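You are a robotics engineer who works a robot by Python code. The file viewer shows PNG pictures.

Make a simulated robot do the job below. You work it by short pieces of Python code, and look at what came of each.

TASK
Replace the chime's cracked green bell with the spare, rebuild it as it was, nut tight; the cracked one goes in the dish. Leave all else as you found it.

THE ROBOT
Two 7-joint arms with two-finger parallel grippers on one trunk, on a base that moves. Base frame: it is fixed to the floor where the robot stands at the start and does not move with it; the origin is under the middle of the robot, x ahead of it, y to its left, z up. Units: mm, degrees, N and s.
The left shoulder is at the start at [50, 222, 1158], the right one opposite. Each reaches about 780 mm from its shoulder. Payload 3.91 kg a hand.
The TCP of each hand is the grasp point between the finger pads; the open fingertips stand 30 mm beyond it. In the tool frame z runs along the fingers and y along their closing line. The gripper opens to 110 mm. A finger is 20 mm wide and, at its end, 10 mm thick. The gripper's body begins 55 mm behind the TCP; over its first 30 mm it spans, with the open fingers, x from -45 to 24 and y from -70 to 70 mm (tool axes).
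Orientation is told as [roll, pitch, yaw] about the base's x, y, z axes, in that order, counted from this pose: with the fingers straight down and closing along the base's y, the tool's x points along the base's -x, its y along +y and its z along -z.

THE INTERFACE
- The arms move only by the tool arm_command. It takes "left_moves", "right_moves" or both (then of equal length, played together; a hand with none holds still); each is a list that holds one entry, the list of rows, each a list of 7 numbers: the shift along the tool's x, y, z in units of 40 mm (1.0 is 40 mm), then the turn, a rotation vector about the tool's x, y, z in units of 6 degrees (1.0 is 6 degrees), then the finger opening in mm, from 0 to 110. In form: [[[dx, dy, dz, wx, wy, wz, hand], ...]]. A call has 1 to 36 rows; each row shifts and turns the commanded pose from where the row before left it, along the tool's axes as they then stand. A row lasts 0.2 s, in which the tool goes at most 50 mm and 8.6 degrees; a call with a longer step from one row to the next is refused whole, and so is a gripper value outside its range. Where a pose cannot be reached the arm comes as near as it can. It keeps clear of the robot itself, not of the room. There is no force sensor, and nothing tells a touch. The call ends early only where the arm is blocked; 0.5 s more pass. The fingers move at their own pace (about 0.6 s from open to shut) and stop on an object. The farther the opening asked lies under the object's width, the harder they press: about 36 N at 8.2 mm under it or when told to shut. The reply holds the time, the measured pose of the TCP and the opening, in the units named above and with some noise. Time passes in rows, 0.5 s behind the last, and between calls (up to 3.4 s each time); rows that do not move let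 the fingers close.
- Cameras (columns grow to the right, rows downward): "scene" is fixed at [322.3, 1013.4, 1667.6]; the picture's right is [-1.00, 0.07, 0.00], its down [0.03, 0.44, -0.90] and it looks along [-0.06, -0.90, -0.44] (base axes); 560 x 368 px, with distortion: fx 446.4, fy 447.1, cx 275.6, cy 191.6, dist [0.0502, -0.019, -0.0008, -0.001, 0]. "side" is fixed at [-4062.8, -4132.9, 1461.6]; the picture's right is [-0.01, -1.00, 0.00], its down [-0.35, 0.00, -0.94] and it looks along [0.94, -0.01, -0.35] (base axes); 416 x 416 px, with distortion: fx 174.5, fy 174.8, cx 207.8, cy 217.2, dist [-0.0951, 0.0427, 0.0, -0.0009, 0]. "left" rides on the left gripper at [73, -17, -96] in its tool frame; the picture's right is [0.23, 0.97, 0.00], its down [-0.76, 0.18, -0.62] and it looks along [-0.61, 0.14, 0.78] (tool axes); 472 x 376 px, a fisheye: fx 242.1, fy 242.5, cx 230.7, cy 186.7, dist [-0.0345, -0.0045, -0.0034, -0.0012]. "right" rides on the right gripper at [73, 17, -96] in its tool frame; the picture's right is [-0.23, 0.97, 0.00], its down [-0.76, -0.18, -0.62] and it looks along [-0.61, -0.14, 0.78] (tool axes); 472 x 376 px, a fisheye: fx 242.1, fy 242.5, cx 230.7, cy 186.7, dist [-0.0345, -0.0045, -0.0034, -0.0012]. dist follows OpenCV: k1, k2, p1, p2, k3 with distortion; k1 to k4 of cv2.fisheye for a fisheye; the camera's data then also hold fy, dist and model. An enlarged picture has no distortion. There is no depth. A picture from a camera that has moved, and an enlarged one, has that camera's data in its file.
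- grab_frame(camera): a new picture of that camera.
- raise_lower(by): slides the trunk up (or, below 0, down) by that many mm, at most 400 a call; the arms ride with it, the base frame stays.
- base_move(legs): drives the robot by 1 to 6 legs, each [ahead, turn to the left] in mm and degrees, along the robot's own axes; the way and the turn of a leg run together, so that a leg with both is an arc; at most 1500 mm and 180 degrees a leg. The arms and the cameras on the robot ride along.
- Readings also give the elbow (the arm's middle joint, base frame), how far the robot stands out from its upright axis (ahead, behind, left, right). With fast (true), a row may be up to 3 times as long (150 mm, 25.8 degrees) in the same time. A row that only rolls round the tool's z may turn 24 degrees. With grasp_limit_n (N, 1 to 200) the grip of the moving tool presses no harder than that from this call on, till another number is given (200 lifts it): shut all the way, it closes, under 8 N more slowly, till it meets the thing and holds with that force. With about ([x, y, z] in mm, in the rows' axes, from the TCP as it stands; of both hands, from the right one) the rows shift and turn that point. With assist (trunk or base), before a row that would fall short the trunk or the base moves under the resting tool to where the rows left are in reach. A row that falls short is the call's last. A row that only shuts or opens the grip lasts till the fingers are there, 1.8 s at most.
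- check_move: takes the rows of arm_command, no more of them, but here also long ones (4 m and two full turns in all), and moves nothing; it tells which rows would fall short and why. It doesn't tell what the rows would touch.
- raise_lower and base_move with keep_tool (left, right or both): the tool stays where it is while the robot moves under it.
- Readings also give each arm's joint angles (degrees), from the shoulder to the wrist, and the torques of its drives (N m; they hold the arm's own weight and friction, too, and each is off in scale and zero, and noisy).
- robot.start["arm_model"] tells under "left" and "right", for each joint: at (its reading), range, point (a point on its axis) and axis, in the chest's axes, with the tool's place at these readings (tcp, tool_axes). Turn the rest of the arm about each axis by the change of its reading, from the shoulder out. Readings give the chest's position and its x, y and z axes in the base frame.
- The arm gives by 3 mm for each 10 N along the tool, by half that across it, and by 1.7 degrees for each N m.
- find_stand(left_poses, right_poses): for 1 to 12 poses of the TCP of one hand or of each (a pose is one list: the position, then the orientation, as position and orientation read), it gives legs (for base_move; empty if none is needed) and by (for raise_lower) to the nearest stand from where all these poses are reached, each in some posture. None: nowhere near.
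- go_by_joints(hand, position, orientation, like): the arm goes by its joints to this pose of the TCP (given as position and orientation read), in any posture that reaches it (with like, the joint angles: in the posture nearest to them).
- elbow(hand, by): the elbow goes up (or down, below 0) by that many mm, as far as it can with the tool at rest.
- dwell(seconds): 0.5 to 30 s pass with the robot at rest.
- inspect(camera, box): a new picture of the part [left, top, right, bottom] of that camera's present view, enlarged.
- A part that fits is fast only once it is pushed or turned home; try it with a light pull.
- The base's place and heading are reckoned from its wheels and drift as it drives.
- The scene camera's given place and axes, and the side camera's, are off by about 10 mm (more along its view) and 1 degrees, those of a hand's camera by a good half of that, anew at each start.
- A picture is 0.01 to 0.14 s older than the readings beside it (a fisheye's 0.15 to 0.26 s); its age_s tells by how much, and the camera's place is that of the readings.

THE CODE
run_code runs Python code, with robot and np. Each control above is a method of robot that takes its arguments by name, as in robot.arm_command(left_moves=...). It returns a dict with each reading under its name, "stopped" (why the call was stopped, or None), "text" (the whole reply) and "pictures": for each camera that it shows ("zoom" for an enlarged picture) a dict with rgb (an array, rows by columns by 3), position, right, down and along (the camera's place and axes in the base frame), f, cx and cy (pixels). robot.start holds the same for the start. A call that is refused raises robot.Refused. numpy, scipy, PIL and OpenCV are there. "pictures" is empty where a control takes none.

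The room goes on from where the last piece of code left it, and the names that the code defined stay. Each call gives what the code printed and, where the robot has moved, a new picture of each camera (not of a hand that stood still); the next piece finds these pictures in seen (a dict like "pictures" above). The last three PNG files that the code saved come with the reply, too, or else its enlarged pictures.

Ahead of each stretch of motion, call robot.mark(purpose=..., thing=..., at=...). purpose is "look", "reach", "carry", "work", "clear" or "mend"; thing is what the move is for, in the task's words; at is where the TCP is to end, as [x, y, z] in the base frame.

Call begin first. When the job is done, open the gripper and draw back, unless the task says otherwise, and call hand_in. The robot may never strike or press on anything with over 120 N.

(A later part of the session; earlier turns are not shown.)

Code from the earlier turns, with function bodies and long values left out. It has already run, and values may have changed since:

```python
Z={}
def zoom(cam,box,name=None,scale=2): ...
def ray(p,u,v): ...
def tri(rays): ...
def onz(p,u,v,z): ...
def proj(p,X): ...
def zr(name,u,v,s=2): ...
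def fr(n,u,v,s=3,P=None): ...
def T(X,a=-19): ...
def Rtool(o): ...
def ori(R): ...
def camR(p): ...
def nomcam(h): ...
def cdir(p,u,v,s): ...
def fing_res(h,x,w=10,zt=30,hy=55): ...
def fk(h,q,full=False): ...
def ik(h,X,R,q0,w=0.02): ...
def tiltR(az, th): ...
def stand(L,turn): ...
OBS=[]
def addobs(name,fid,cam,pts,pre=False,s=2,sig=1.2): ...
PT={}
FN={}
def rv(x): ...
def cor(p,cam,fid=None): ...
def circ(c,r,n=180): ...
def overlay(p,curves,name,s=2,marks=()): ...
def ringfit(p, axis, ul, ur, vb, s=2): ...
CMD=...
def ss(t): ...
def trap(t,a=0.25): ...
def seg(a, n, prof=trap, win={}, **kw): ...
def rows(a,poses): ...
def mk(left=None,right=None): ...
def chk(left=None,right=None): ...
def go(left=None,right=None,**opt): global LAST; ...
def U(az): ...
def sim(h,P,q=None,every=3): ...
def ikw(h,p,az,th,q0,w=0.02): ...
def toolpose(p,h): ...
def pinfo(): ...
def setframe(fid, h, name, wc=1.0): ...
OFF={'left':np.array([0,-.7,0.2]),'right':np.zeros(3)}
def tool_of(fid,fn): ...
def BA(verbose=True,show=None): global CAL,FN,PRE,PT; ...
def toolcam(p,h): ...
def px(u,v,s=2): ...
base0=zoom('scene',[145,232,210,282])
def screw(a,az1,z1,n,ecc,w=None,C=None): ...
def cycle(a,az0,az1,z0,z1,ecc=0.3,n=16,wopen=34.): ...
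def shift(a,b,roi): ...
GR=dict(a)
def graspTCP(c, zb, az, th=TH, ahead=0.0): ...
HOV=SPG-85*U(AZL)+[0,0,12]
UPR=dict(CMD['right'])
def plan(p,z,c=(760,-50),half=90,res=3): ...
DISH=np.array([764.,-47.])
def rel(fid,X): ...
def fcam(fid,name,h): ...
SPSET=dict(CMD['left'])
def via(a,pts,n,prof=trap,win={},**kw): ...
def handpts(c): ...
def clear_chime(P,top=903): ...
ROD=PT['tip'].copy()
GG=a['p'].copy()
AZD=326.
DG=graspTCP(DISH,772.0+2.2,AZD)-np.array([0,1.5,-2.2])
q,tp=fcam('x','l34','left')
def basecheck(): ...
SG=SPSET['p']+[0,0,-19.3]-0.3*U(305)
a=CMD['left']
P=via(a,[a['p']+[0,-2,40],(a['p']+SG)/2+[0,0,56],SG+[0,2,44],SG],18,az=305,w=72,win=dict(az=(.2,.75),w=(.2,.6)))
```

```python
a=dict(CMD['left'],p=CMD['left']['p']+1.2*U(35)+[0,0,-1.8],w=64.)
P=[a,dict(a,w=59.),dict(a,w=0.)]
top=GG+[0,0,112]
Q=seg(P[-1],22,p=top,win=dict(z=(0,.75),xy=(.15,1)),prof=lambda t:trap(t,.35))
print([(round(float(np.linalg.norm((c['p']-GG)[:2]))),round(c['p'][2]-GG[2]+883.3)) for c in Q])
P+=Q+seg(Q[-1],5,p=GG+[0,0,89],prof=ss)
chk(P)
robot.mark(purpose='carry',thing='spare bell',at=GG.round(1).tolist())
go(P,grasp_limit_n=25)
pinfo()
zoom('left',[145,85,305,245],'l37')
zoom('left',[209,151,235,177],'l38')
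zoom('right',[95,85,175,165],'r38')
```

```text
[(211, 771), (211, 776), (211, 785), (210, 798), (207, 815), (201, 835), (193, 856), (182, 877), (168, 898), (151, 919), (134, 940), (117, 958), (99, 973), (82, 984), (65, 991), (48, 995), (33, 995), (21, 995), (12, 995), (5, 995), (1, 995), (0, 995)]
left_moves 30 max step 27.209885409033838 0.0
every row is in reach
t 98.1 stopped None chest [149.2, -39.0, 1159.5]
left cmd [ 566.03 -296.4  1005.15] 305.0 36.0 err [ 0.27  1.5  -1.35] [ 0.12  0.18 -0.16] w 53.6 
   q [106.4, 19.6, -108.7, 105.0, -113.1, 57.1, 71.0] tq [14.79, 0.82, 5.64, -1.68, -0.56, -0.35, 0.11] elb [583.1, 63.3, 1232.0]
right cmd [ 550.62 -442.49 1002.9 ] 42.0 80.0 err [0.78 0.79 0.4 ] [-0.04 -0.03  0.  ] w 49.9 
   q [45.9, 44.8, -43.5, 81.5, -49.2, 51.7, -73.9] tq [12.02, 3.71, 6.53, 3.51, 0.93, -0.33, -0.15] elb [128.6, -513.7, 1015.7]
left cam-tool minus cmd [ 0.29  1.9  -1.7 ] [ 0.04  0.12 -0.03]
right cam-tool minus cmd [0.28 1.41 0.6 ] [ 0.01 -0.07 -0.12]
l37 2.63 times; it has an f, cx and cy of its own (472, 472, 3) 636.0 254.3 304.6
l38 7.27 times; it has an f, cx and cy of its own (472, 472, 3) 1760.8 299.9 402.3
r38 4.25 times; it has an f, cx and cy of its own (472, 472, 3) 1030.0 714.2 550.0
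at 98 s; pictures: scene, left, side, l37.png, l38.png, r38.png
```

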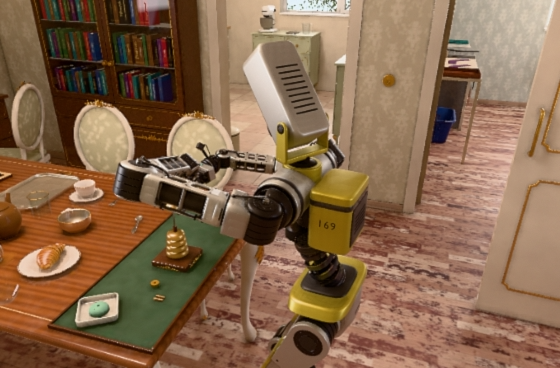

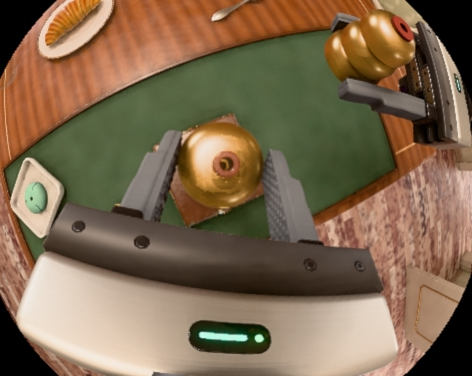

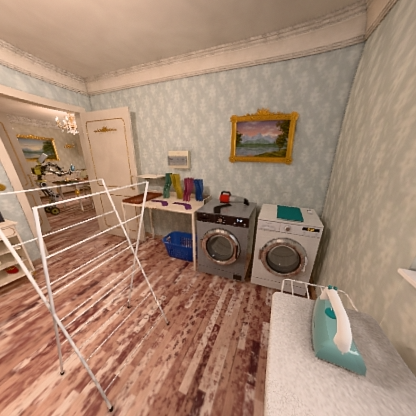

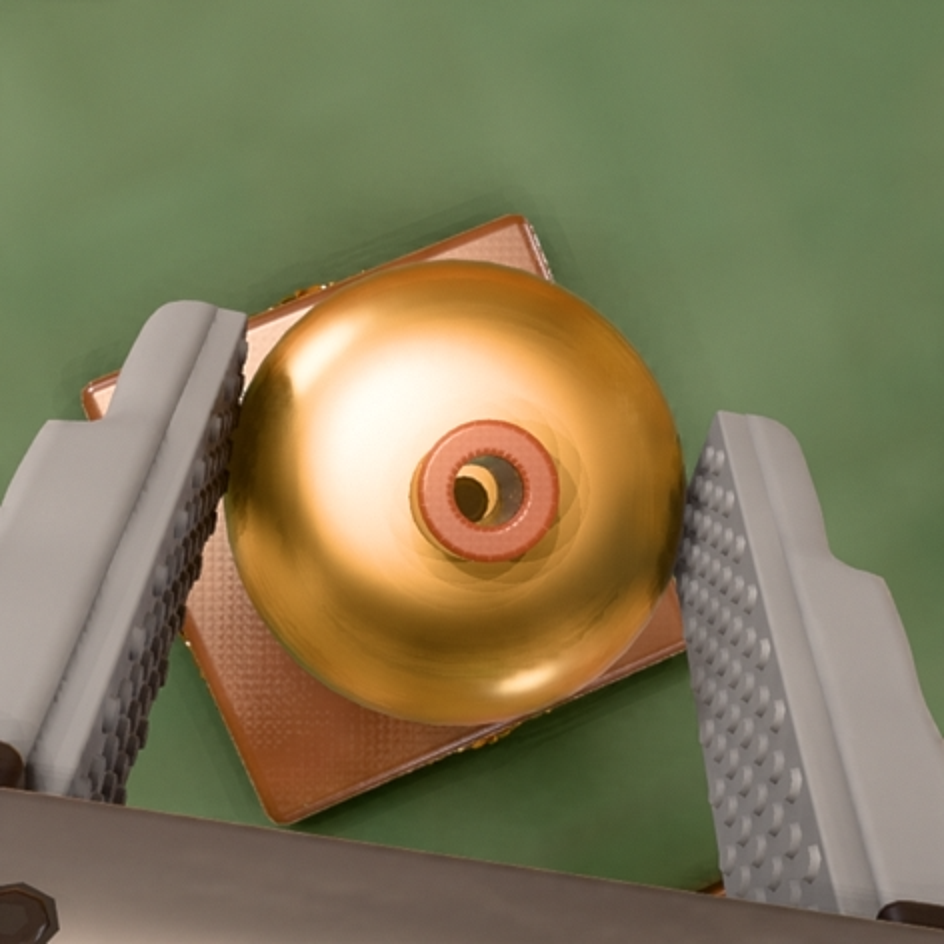

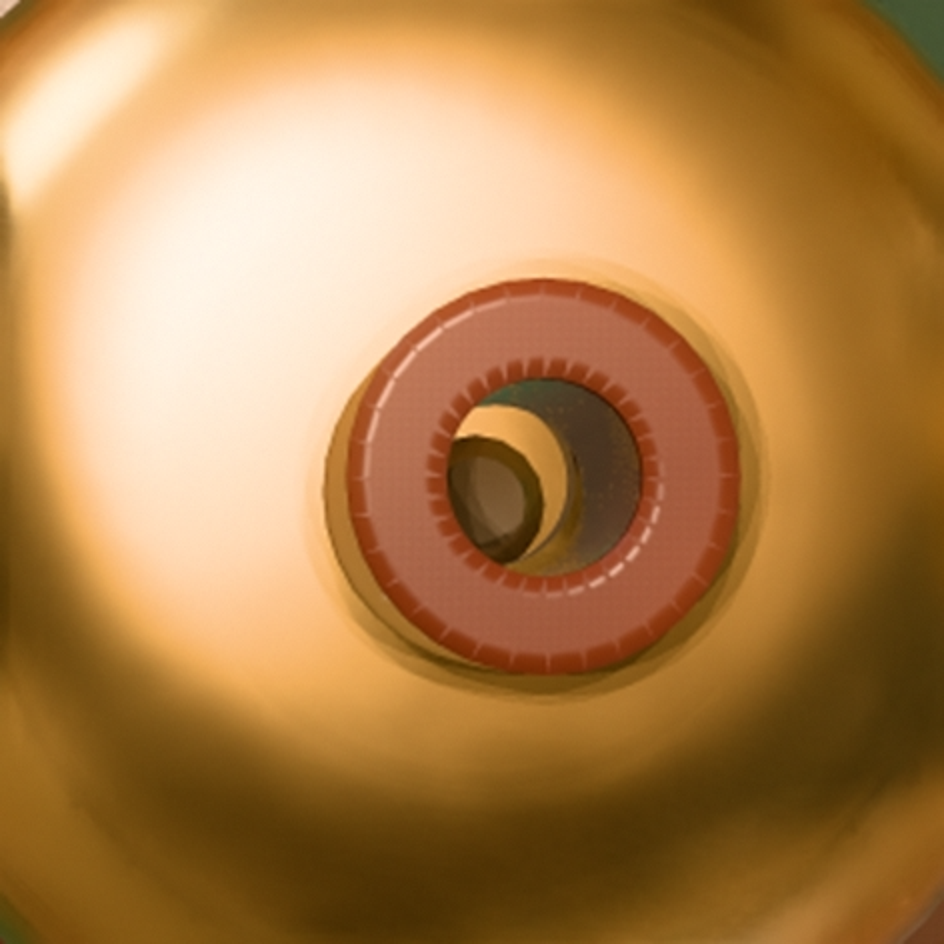

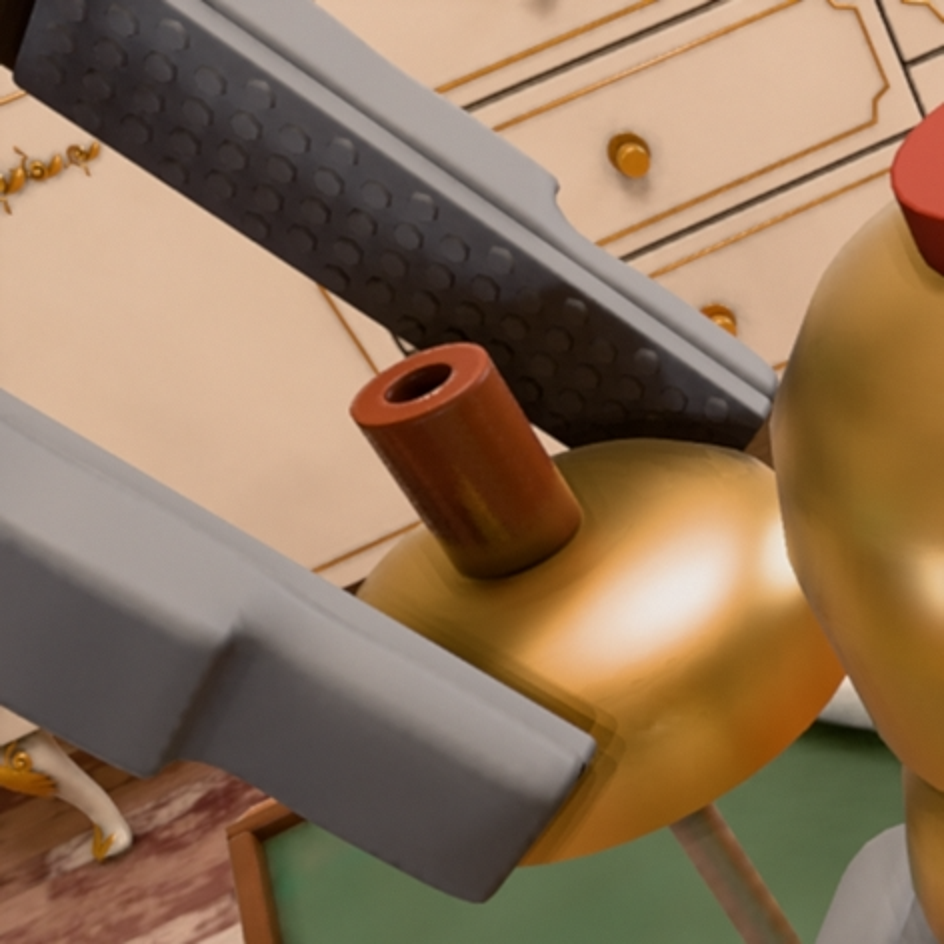

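```python
P=seg(CMD['left'],6,p=CMD['left']['p']-0.8*U(320)+[0,0,-12],win=dict(xy=(0,.3),z=(.15,1)))
go(P)
zoom('left',[209,151,235,177],'l39')
zoom('right',[95,85,175,165],'r39')
```

```text
t 99.8 stopped None chest [148.9, -39.1, 1159.1]
left cmd [ 565.41 -295.88  993.15] 305.0 36.0 err [-0.01  0.58 -1.25] [ 0.07  0.25 -0.12] w 53.6 
   q [106.0, 19.2, -110.3, 105.2, -114.7, 55.9, 72.7] tq [14.87, 0.03, 5.96, -2.09, -0.44, -0.21, 0.07] elb [584.2, 62.2, 1229.9]
right cmd [ 550.62 -442.49 1002.9 ] 42.0 80.0 err [0.78 0.79 0.5 ] [-0.11  0.04 -0.1 ] w 49.9 
   q [45.9, 44.8, -43.5, 81.5, -49.2, 51.7, -73.8] tq [12.14, 3.84, 6.57, 3.48, 0.91, -0.34, -0.12] elb [130.4, -513.6, 1015.4]
l39 7.27 times; it has an f, cx and cy of its own (472, 472, 3) 1760.8 299.9 402.3
r39 4.25 times; it has an f, cx and cy of its own (472, 472, 3) 1030.0 714.2 550.0
at 100 s; pictures: scene, left, side, l39.png, r39.png
```

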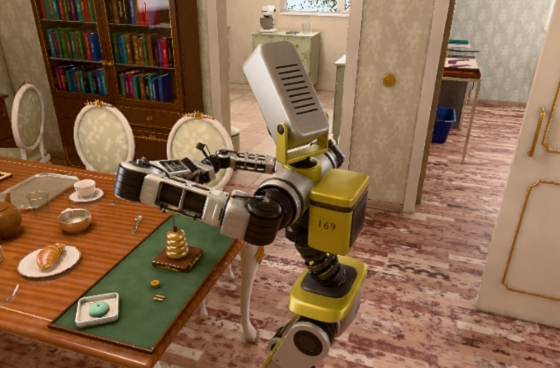

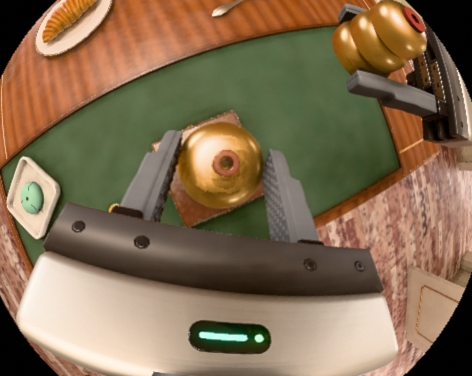

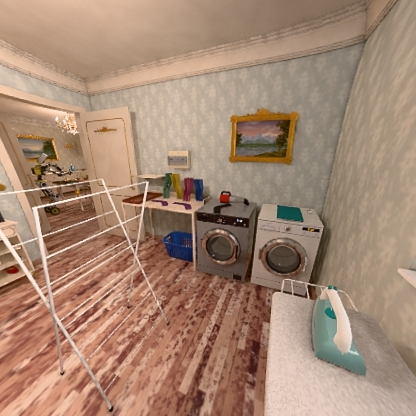

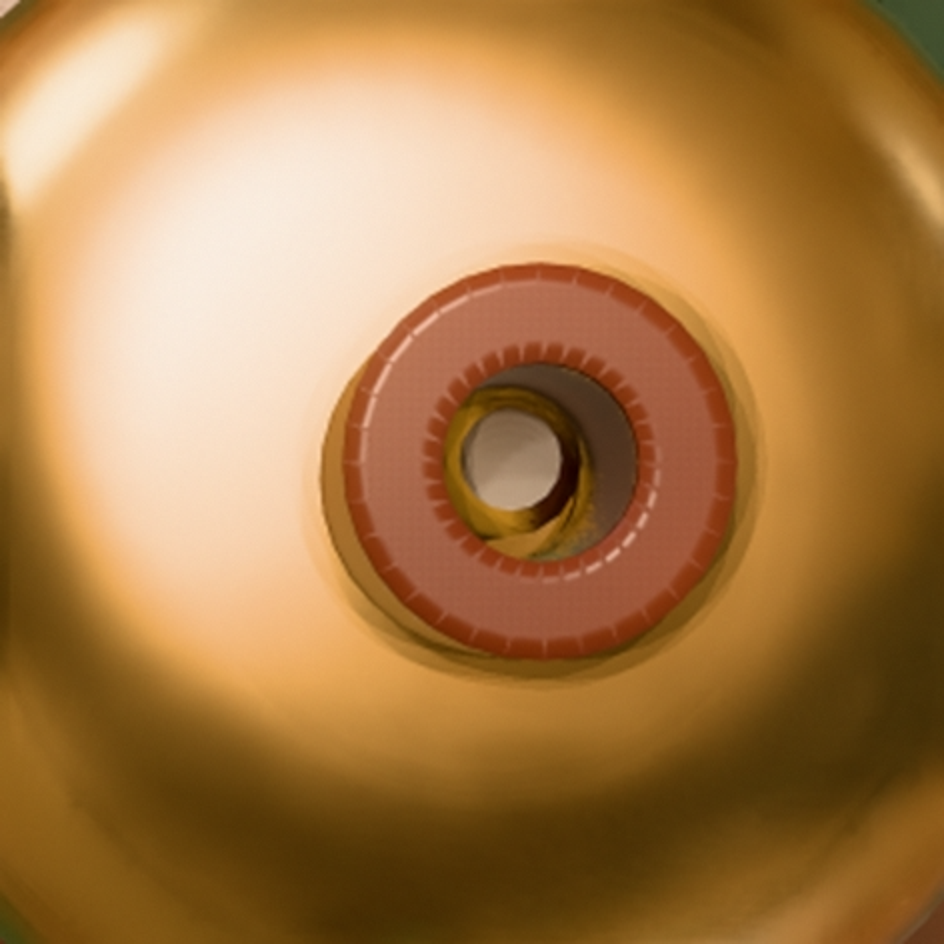

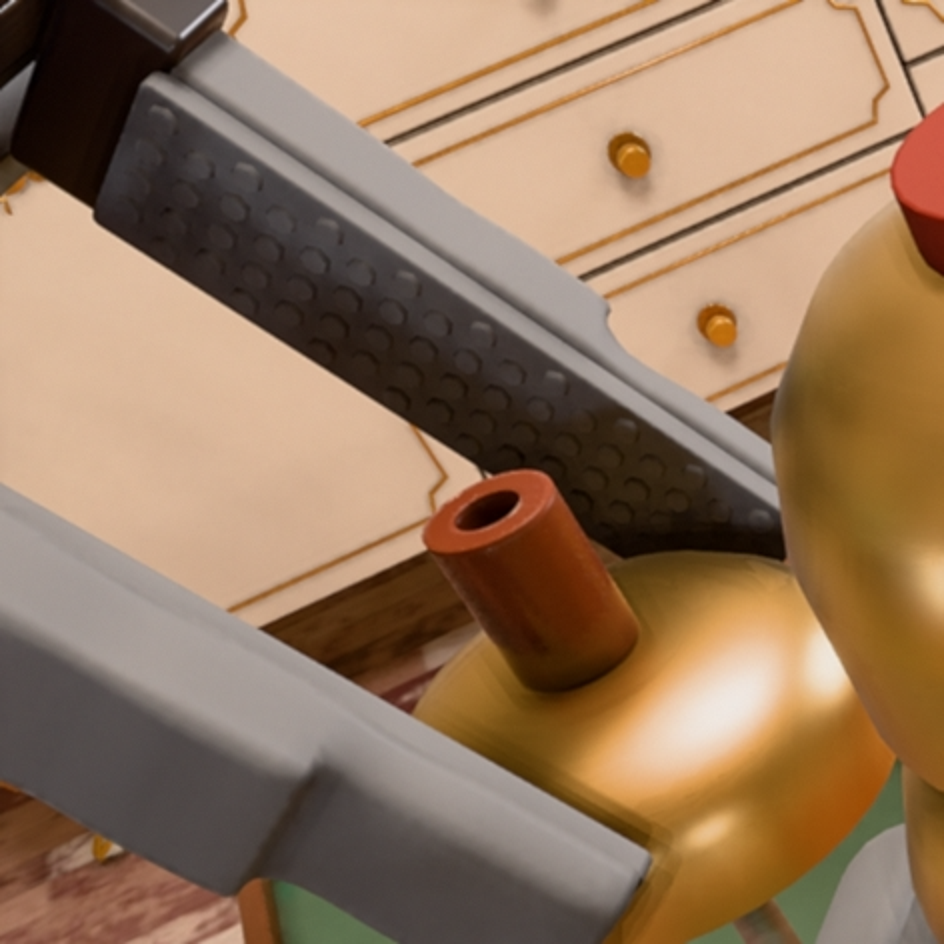

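```python
P=seg(CMD['left'],12,p=GG-0.2*U(320)+[0,0,-0.3],win=dict(xy=(0,.25)),prof=lambda t:trap(t,.3))
go(P)
pinfo(); basecheck()
zoom('left',[145,85,305,245],'l40')
zoom('scene',[150,215,205,265],'s40')
```

```text
t 102.5 stopped None chest [149.9, -38.9, 1158.7]
left cmd [ 565.87 -296.27  915.85] 305.0 36.0 err [ 2.03  1.87 -0.45] [ 0.07  0.25 -0.22] w 53.6 
   q [96.6, 17.2, -115.0, 102.4, -127.5, 52.3, 78.8] tq [14.62, 1.02, 5.09, -0.74, -0.53, 0.03, 0.15] elb [587.7, 49.4, 1185.6]
right cmd [ 550.62 -442.49 1002.9 ] 42.0 80.0 err [0.78 0.79 0.4 ] [ 0.03 -0.11  0.  ] w 49.9 
   q [45.8, 44.7, -43.5, 81.4, -49.2, 51.7, -74.0] tq [12.2, 3.56, 6.67, 3.5, 0.91, -0.31, -0.16] elb [129.0, -515.1, 1015.7]
left cam-tool minus cmd [-1.67  0.71  0.73] [-0.09  0.16 -0.14]
right cam-tool minus cmd [0.28 1.53 0.61] [ 0.01 -0.07 -0.11]
base px shift (array([ 0.15, -0.08], dtype=float32), 0.998) base px shift (array([ 0.11, -0.11], dtype=float32), 0.994) base px shift (array([ 0.22, -0.05], dtype=float32), 0.997) 
l40 2.63 times; it has an f, cx and cy of its own (472, 472, 3) 636.0 254.3 304.6
s40 7.41 times; it has an f, cx and cy of its own (369, 560, 3) 3306.9 1003.8 -172.8
at 102 s; pictures: scene, left, side, l40.png, s40.png
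```

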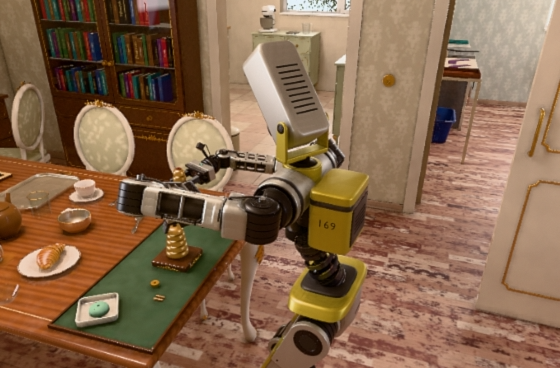

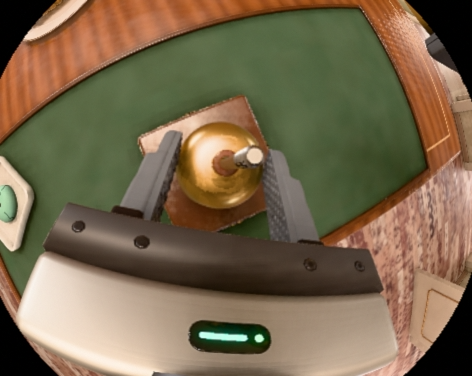

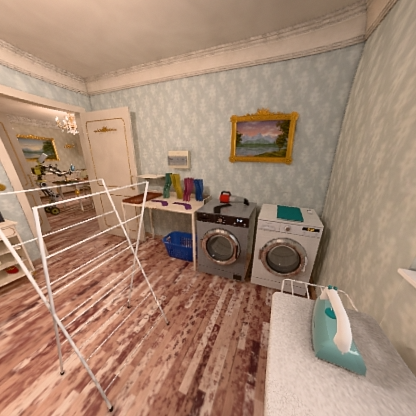

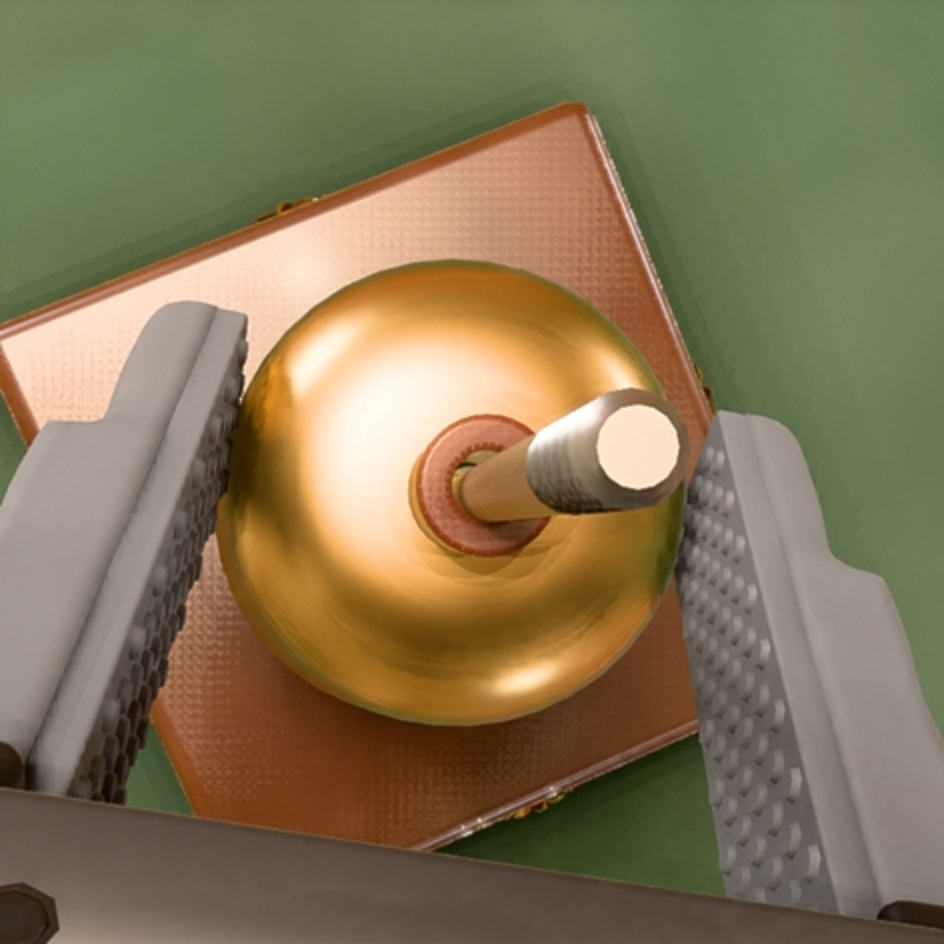

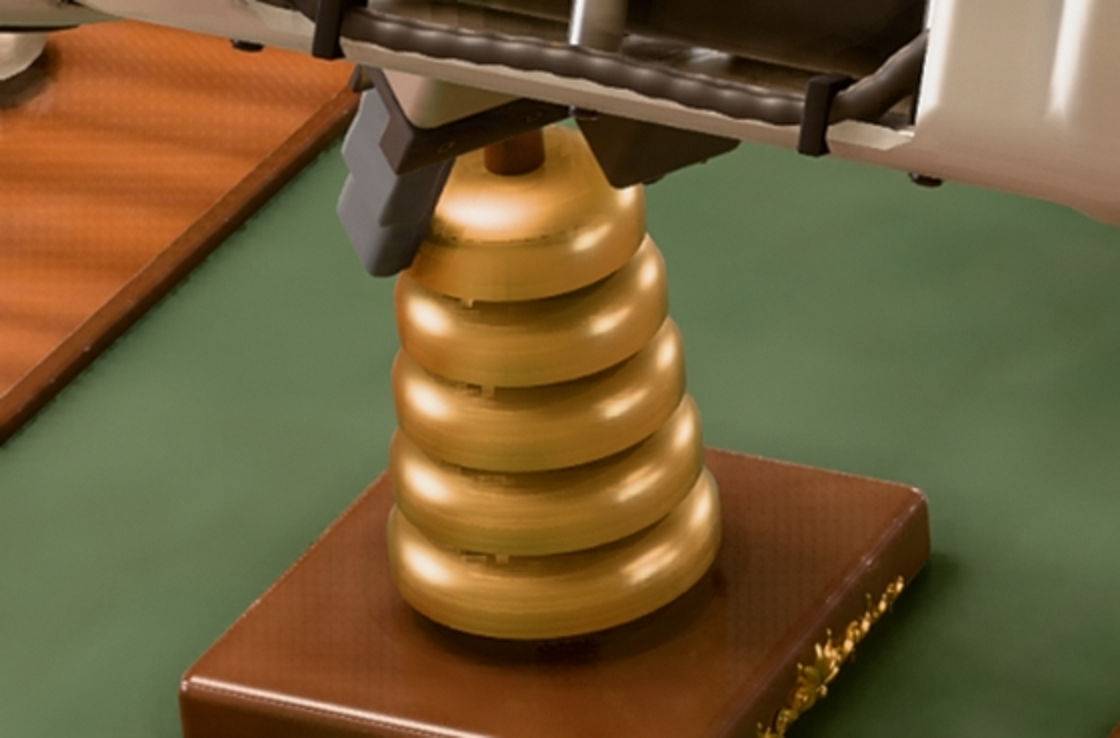

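```python
a=CMD['left']
PL=[dict(a,w=60.),dict(a,w=70.)]
PL+=seg(PL[-1],8,p=HOV,w=70,win=dict(z=(.2,1)))
robot.mark(purpose='clear',thing='spare bell',at=HOV.round(1).tolist())
clear_chime(PL,top=903)
PL+=seg(PL[-1],3,w=40)
go(PL[:10]); 
PR=seg(CMD['right'],13,p=UPR['p']+[-0.3,0.2,0],prof=ss)
PR+=seg(PR[-1],5,p=PR[-1]['p']+[0,0,-20],prof=ss)
robot.mark(purpose='carry',thing='bells above the cracked green bell',at=GR['p'].round(1).tolist())
go(None,PR)
pinfo()
zoom('right',[150,60,320,230],'r41')
zoom('right',[215,200,285,262],'r42')
zoom('left',[195,15,295,115],'l42')
```

```text
clearance [2, 7, 7, 7, 8, 20, 38, 61, 71, 74]
t 105.3 stopped None chest [148.9, -38.7, 1155.7]
left cmd [ 516.89 -226.31  947.75] 305.0 36.0 err [-0.99  1.81 -3.55] [-0.05  0.07 -0.06] w 70.3 
   q [101.7, 26.3, -114.1, 124.7, -131.0, 61.8, 88.3] tq [12.36, 0.36, 4.94, -0.09, -0.49, 0.0, 0.14] elb [595.6, 94.0, 1204.4]
right cmd [ 550.62 -442.49 1002.9 ] 42.0 80.0 err [0.68 0.79 0.4 ] [-0.04 -0.03  0.  ] w 49.9 
   q [46.1, 44.9, -43.5, 81.7, -49.3, 51.7, -73.6] tq [12.16, 3.67, 6.63, 3.54, 0.92, -0.34, -0.12] elb [128.8, -512.5, 1014.9]
t 109.2 stopped None chest [149.0, -38.6, 1155.7]
left cmd [ 516.89 -226.31  947.75] 305.0 36.0 err [-0.99  1.91 -3.85] [ 0.07  0.25 -0.22] w 70.3 
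   q [101.7, 26.3, -114.1, 124.7, -131.0, 61.8, 88.2] tq [13.03, -0.09, 5.24, -0.57, -0.46, 0.01, 0.09] elb [595.6, 94.0, 1204.4]
right cmd [ 560.32 -312.29  982.9 ] 42.0 80.0 err [ 1.18 -1.11 -0.7 ] [-0.12  0.03 -0.09] w 49.9 
   q [44.4, 41.0, -54.9, 99.0, -63.7, 30.3, -59.6] tq [10.68, 1.77, 7.01, 3.56, 0.58, -0.54, -0.17] elb [139.9, -500.2, 994.2]
left cam-tool minus cmd [-1.72  2.26 -1.88] [ 0.    0.18 -0.13]
right cam-tool minus cmd [ 2.3   0.22 -1.43] [ 0.01 -0.13 -0.13]
r41 2.35 times; it has an f, cx and cy of its own (472, 472, 3) 569.3 222.5 358.2
r42 6.40 times; it has an f, cx and cy of its own (472, 472, 3) 1548.8 103.8 -60.9
l42 3.20 times; it has an f, cx and cy of its own (472, 472, 3) 774.4 174.6 708.7
at 109 s; pictures: scene, right, left, side, r41.png, r42.png, l42.png
```

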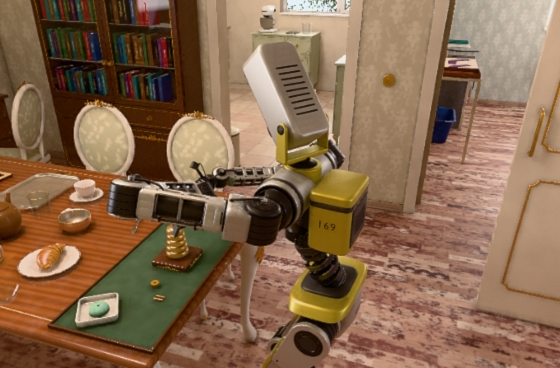

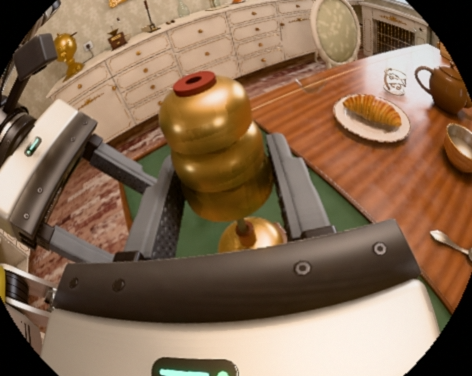

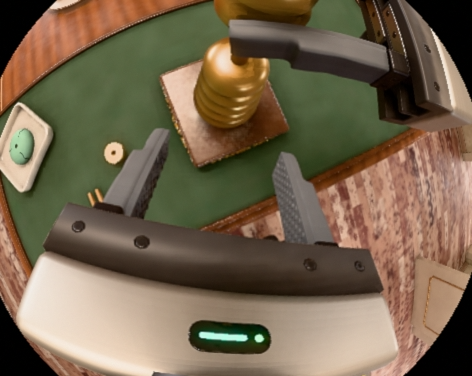

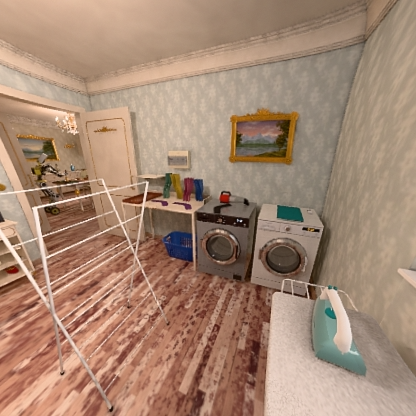

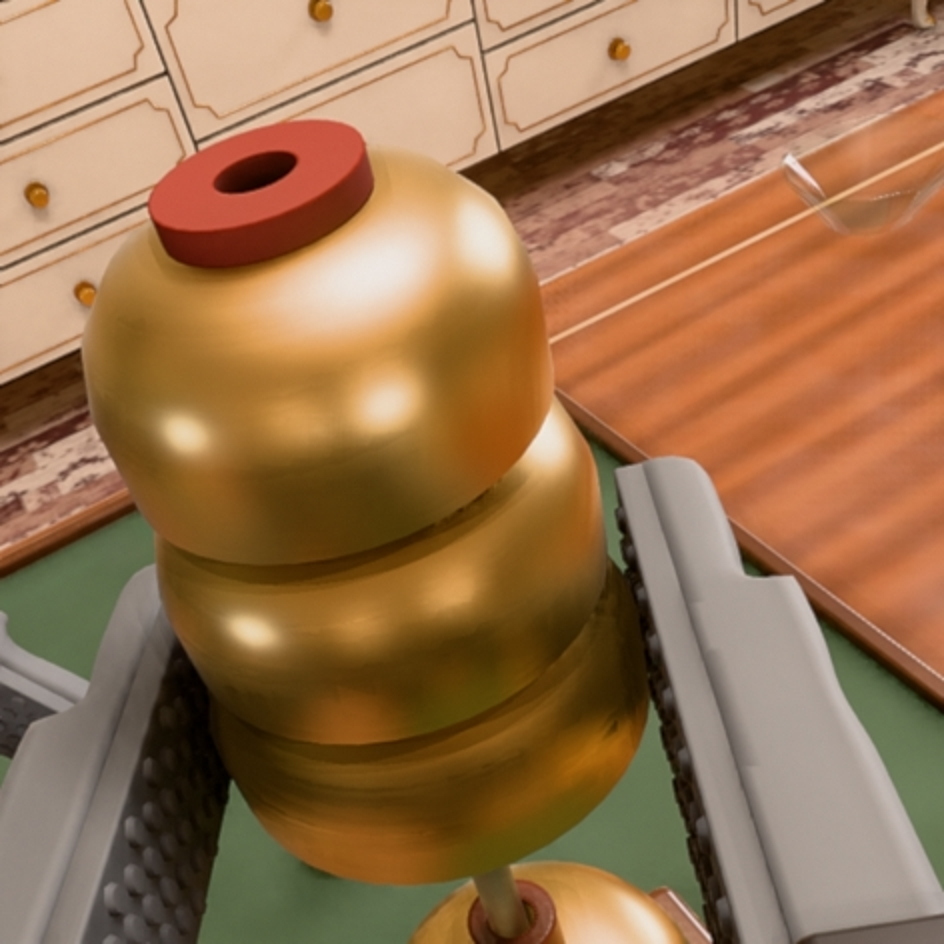

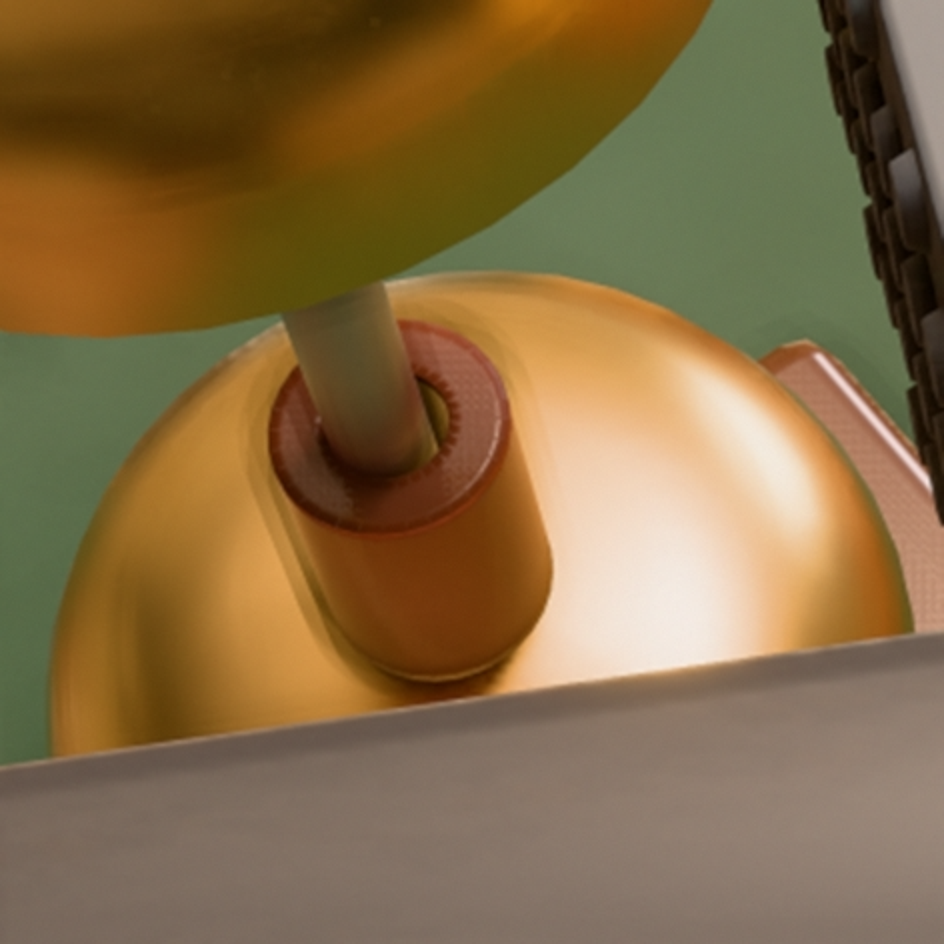

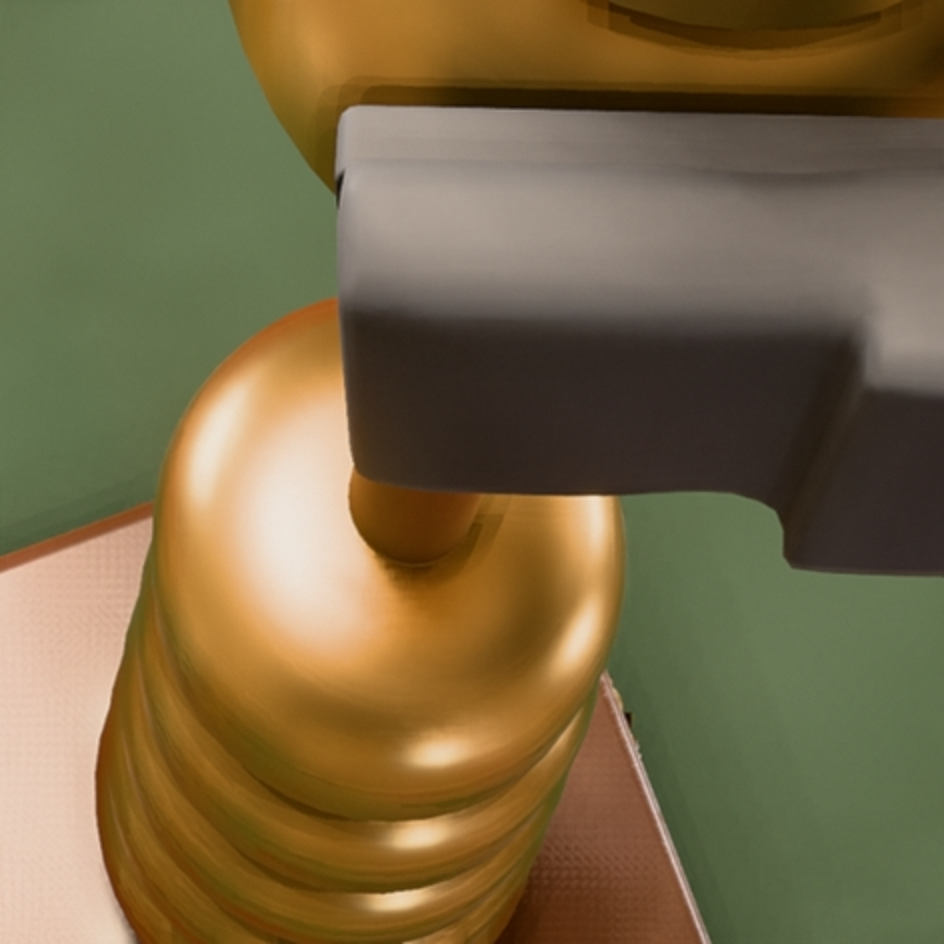

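```python
zoom('left',[150,0,330,180],'l43')
zoom('left',[215,0,335,40],'l44')
OFF['left']=np.array([-0.8,1.5,-2.5])
setframe('R5','right','r42')
addobs('r42','R5','right',dict(sptop=(378,428)),sig=4)
addobs('r42','R5','right',dict(cfl=(817,355)),sig=3)
BA(show=['tip'])
def rodrel(fid):
    t,R=tool_of(fid,FN); d=PT['tip']-t; return round(float(d@U(42)),2),round(float(d@U(132)),2),t
for f in ('R3','R4','R5'): print(f,rodrel(f))
for f,n,pts in (('R4','r25',[(327.5,298)]),('R5','r42',[(333.5,298)]),('R3','r16',[(250,165)]),('R3','r21',[(242,123)])):
    q=toolcam(Z[n],'right'); R=tiltR(42,80)
    for u,v in pts:
        o,d=ray(q,*px(u,v)); o=R@o; d=R@d; s=(13.4-o@U(42))/(d@U(42)); X=o+s*d; print(n,'lateral',round(X@U(132),2),'z',round(X[2],1))
```

```text
l43 1.79 times; it has an f, cx and cy of its own (472, 472, 3) 432.9 207.9 483.8
l44 2.71 times; it has an f, cx and cy of its own (472, 472, 3) 657.0 55.8 839.2
R2 fb 1.33; R2 fc 0.99; 
cost 40.834925149657956 pre [-0.15  1.53 -0.92] g [ 9.59 29.42 55.53]
scene [-9.54  7.22  0.65  0.33  0.15 -0.33] +- [6.83 7.83 4.86 0.29 0.27 0.16]
left [ 6.06  1.61 -7.83  0.05 -0.66  0.17] +- [0.23 0.26 0.56 0.07 0.08 0.08]
right [ 2.31 -2.59  1.74 -0.05  0.32  0.15] +- [0.22 0.34 0.56 0.09 0.08 0.08]
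tip [ 570.89 -303.37  984.71] +- [0.28 0.28 0.41]
L2 tool-cmd [ 0.14 -1.3   0.19] [ 0.07  0.   -0.01]
R2 tool-cmd [ 0.58 -0.36  0.66] [-0.08 -0.01  0.05]
L3 tool-cmd [-0.27  1.06 -0.01] [ 0.    0.01 -0.01]
L4 tool-cmd [-0.44  0.01  0.17] [-0.01  0.01  0.04]
R3 tool-cmd [ 0.37  0.22 -0.55] [-0.02 -0.03 -0.05]
L5 tool-cmd [ 0.9   0.97 -0.58] [-0.   -0.03  0.01]
R4 tool-cmd [ 0.72 -0.39  0.24] [-0.04  0.06  0.  ]
L6 tool-cmd [-0.73  1.04 -1.37] [ 0.1  -0.04  0.02]
L8 tool-cmd [-0.9   1.29 -0.88] [0.01 0.01 0.  ]
R5 tool-cmd [ 0.99 -0.24 -0.61] [ 0.05 -0.01  0.03]
R3 (13.32, -0.01, array([ 560.99, -312.27,  914.35]))
R4 (13.46, 0.68, array([ 561.34, -312.88, 1003.14]))
R5 (13.25, 0.39, array([ 561.31, -312.53,  982.29]))
r25 lateral 0.81 z -48.3
r42 lateral 0.5 z -48.4
r16 lateral -0.14 z 53.8
r21 lateral -0.63 z 56.9
at 109 s; pictures: l43.png, l44.png
```

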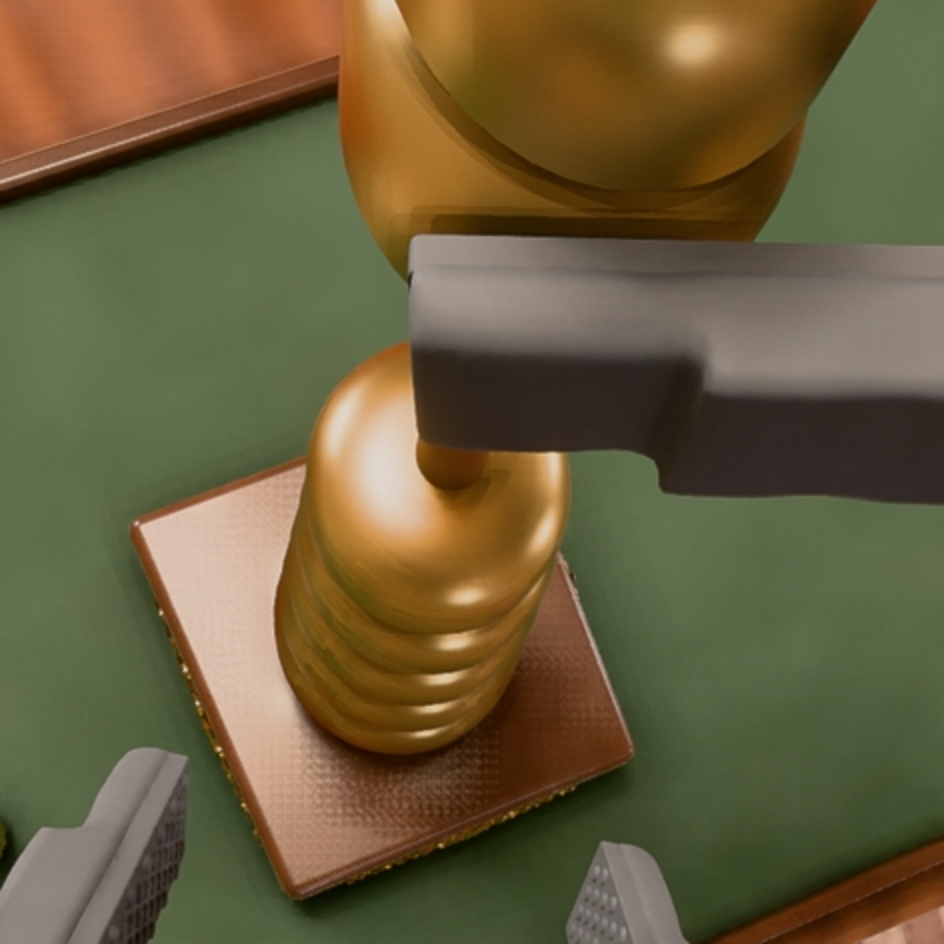

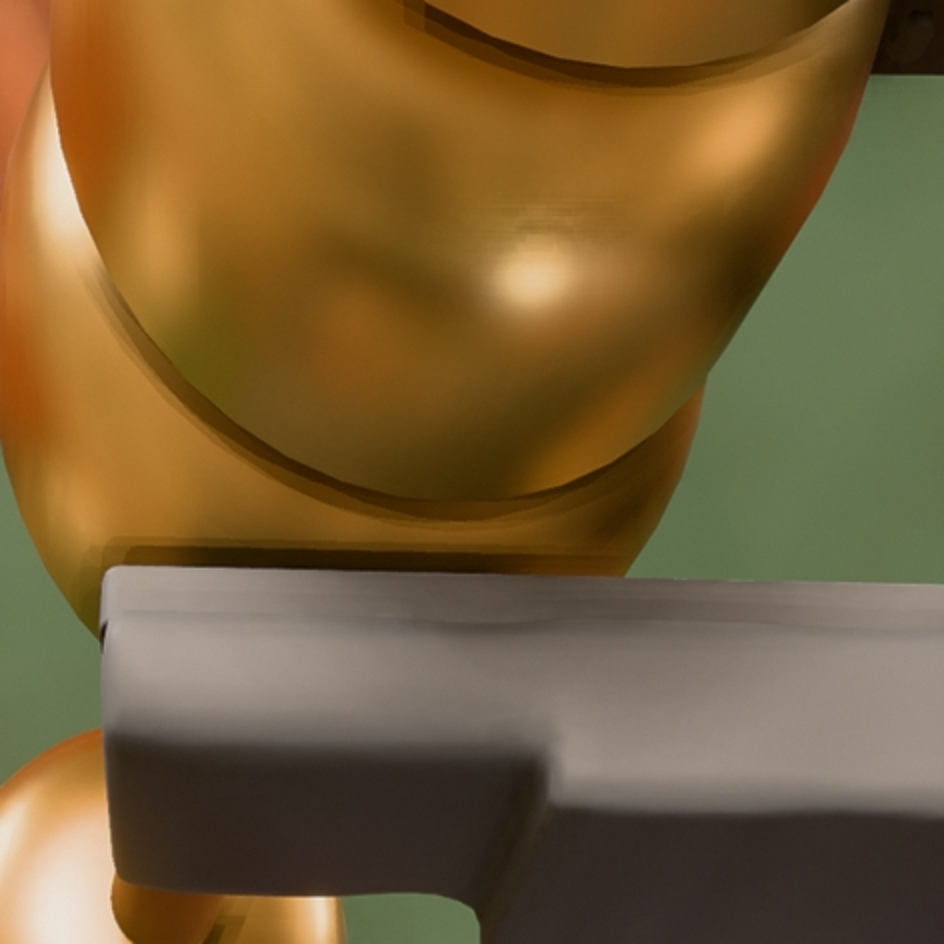

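```python
q,tp=fcam('x','l43','left')
def azs(q,pts):
    out=[]
    for u,v in pts:
        o,d=ray(q,*px(u,v)); out.append(np.degrees(np.arctan2(d[1],d[0])))
    return np.array(out)
L3=azs(q,[(339,100),(342,150),(352,195),(372,238),(395,268)]); R3_=azs(q,[(804,120),(797,155),(782,195),(757,240)])
Ls=azs(q,[(307,470),(310,445),(318,410),(306,500)]); Rs=azs(q,[(571,490),(568,520),(560,548),(569,465)])
Lb=azs(q,[(275,610),(277,585),(276,635)])
print(L3,R3_,Ls,Rs,Lb)
o=q['position']; D=np.linalg.norm((ROD-o)[:2]); azr=np.degrees(np.arctan2(*(ROD-o)[1::-1]))
print('D',D,'rod az',azr,'held',(L3.max()+R3_.min())/2,'half',D*np.sin(np.radians(L3.max()-R3_.min())/2),'spare',(Ls.max()+Rs.min())/2,D*np.sin(np.radians(Ls.max()-Rs.min())/2),'mm/deg',D*np.pi/180)
```

```text
[-47.18 -47.55 -48.49 -50.37 -52.6 ] [-76.64 -77.43 -78.01 -78.28] [-44.89 -45.26 -46.14 -44.74] [-76.36 -77.93 -79.03 -74.75] [-38.91 -39.71 -38.57]
D 94.33939670242972 rod az -62.47084202006871 held -62.730779366159446 half 25.286387110118593 spare -61.88283557221446 27.806282495721828 mm/deg 1.64653308680248
at 109 s; pictures: none, as the robot has not moved
```

```python
Rb=azs(q,[(540,620),(521,655),(505,686),(490,708),(470,730)]); print(Rb,'b8 axis',(Lb.max()+Rb.min())/2,D*np.sin(np.radians(Lb.max()-Rb.min())/2))
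setframe('L9','left','l43')
addobs('l43','L9','left',dict(cfl=(141,527),cnl=(299,887),cnr=(626,750)),sig=2.5)
addobs('l43','L9','left',dict(sptop_b=(453,455)),sig=50); OBS.pop()
BA(verbose=False)
qq=cor(Z['l43'],'left','L9'); o=qq['position']
print('rod az',np.degrees(np.arctan2(*(PT['tip']-o)[1::-1])),'held',(azs(qq,[(339,100)])[0]+azs(qq,[(757,240)])[0])/2, tool_of('L9',FN)[0]-CMD['left']['p'])
```

```text
[-82.65 -83.74 -85.07 -85.65 -85.49] b8 axis -62.11125831909546 37.677287119264825
rod az -62.40420237112377 held -62.78940257610634 [-0.74  1.53 -2.52]
at 109 s; pictures: none, as the robot has not moved
```

```python
def stackshift(p):
    try: return shift(Z['r24'],p,(70,55,190,135)),shift(Z['r24'],p,(110,330,260,385))
    except Exception as e: return 'no match'
P=seg(CMD['right'],5,p=CMD['right']['p']+[0.25,0.9,-11],win=dict(xy=(0,.35),z=(.2,1)))
go(None,P)
p=zoom('right',[150,60,320,230],'r45'); print(stackshift(p)); basecheck()
```

```text
t 110.5 stopped None chest [148.9, -38.6, 1155.7]
left cmd [ 516.89 -226.31  947.75] 305.0 36.0 err [-0.99  1.81 -3.85] [ 0.07  0.25 -0.22] w 70.3 
   q [101.7, 26.3, -114.1, 124.7, -131.0, 61.8, 88.2] tq [12.83, 0.31, 4.8, -0.44, -0.41, 0.0, 0.1] elb [595.6, 94.0, 1204.4]
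right cmd [ 560.57 -311.39  971.9 ] 42.0 80.0 err [ 0.03  0.59 -1.6 ] [-0.12  0.03 -0.09] w 49.9 
   q [42.7, 40.3, -54.5, 98.2, -63.3, 30.4, -61.8] tq [10.89, 2.22, 6.86, 4.33, 0.57, -0.67, -0.15] elb [141.4, -497.4, 990.8]
r45 2.35 times; it has an f, cx and cy of its own (472, 472, 3) 569.3 222.5 358.2
((array([0.16, 0.15], dtype=float32), 0.985), (array([-2.91,  0.63], dtype=float32), 0.901))
base px shift (array([ 0.18, -0.09], dtype=float32), 0.998) base px shift (array([ 0.13, -0.15], dtype=float32), 0.989) base px shift (array([ 0.24, -0.09], dtype=float32), 0.997)
at 111 s; pictures: scene, right, side, r45.png
```

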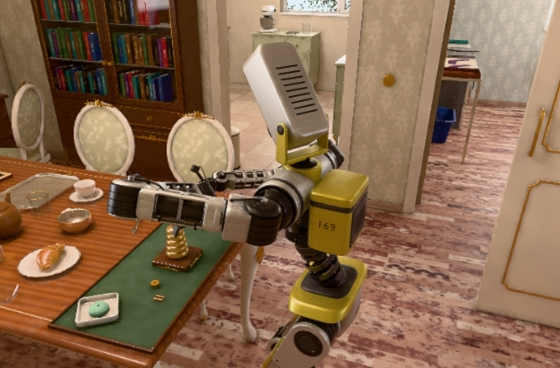

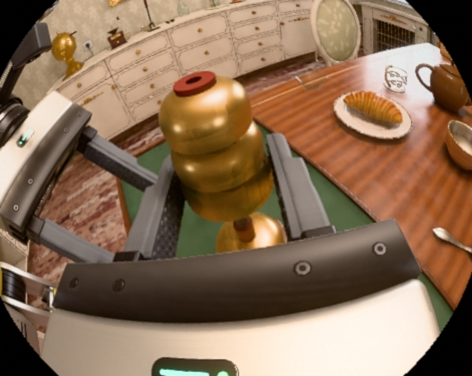

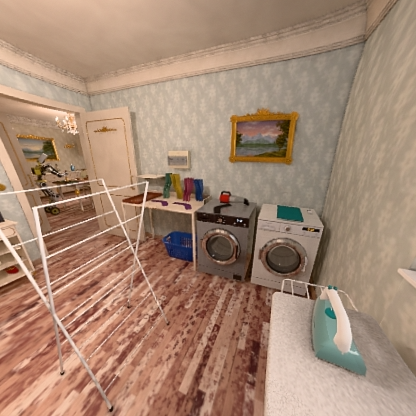

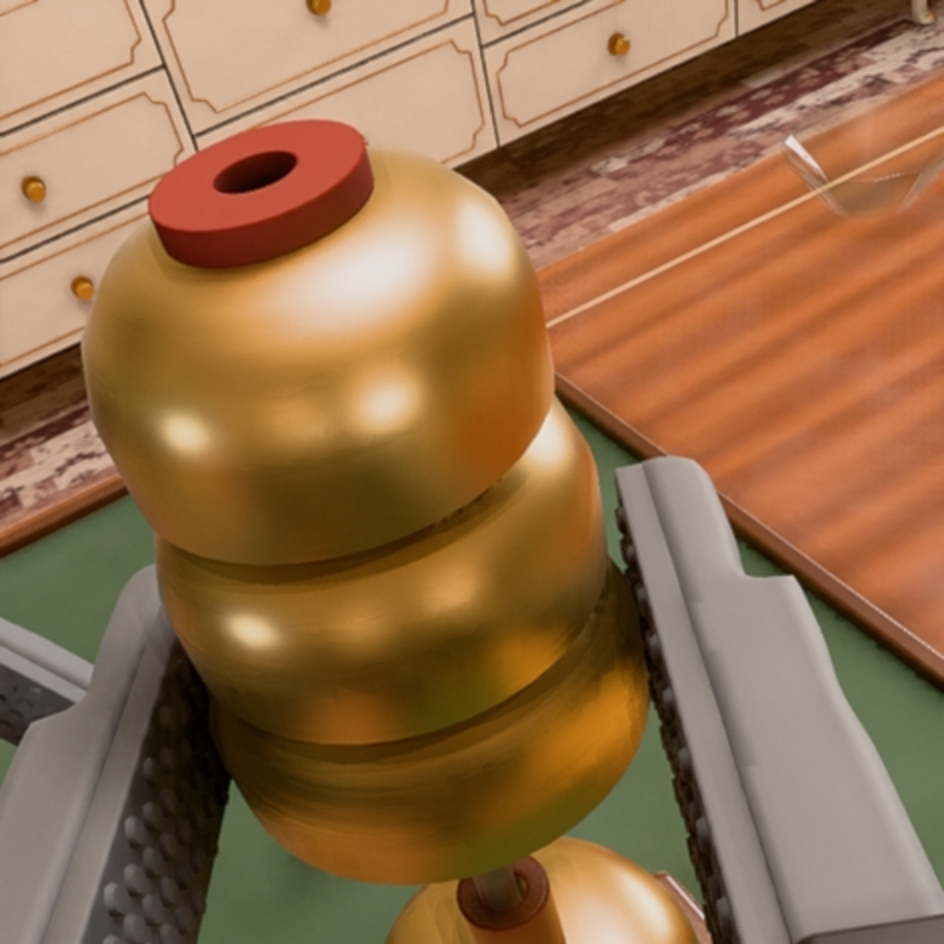

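```python
def wshift():
    p=robot.inspect(camera='right',box=[150,60,320,230])['pictures']['zoom']
    try: s,c=shift(Z['r24'],p,(70,55,190,135)); return float(np.linalg.norm(s))
    except Exception: return 99
go(None,seg(CMD['right'],6,p=CMD['right']['p']+[0,0,-22],prof=ss))
w=wshift(); print('washer shift px',w)
if w<6:
    go(None,seg(CMD['right'],6,p=CMD['right']['p']+[0,0,-22],prof=ss))
    print('washer shift px',wshift())
zoom('right',[150,60,320,230],'r46'); basecheck()
```

```text
t 112.0 stopped None chest [149.0, -38.6, 1155.7]
left cmd [ 516.89 -226.31  947.75] 305.0 36.0 err [-0.99  1.81 -3.85] [ 0.07  0.25 -0.22] w 70.3 
   q [101.7, 26.3, -114.1, 124.7, -131.0, 61.8, 88.2] tq [12.67, -0.16, 5.17, -0.32, -0.41, -0.07, 0.1] elb [595.6, 94.0, 1204.4]
right cmd [ 560.57 -311.39  949.9 ] 42.0 80.0 err [ 0.33 -1.81  0.5 ] [-0.05 -0.05 -0.19] w 49.9 
   q [39.7, 38.8, -53.3, 95.7, -62.0, 31.3, -66.5] tq [10.72, 1.47, 6.44, 4.31, 0.53, -0.48, -0.15] elb [137.0, -487.3, 980.4]
washer shift px 0.40489763021469116
t 113.6 stopped None chest [148.9, -38.6, 1155.7]
left cmd [ 516.89 -226.31  947.75] 305.0 36.0 err [-0.99  1.81 -3.85] [ 0.07  0.25 -0.22] w 70.3 
   q [101.7, 26.3, -114.1, 124.7, -131.0, 61.8, 88.2] tq [13.08, -0.03, 5.15, -0.43, -0.45, -0.05, 0.13] elb [595.6, 94.0, 1204.4]
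right cmd [ 560.57 -311.39  927.9 ] 42.0 80.0 err [0.53 0.09 0.1 ] [ 0.02 -0.12 -0.19] w 49.9 
   q [36.9, 37.1, -52.1, 93.2, -60.9, 32.2, -71.1] tq [11.44, 1.15, 6.35, 4.41, 0.65, -0.32, -0.16] elb [135.5, -482.1, 967.5]
washer shift px 0.7958555221557617
r46 2.35 times; it has an f, cx and cy of its own (472, 472, 3) 569.3 222.5 358.2
base px shift (array([ 0.18, -0.09], dtype=float32), 0.998) base px shift (array([ 0.16, -0.22], dtype=float32), 0.979) base px shift (array([ 0.2 , -0.09], dtype=float32), 0.997)
at 114 s; pictures: scene, right, side, r46.png
```

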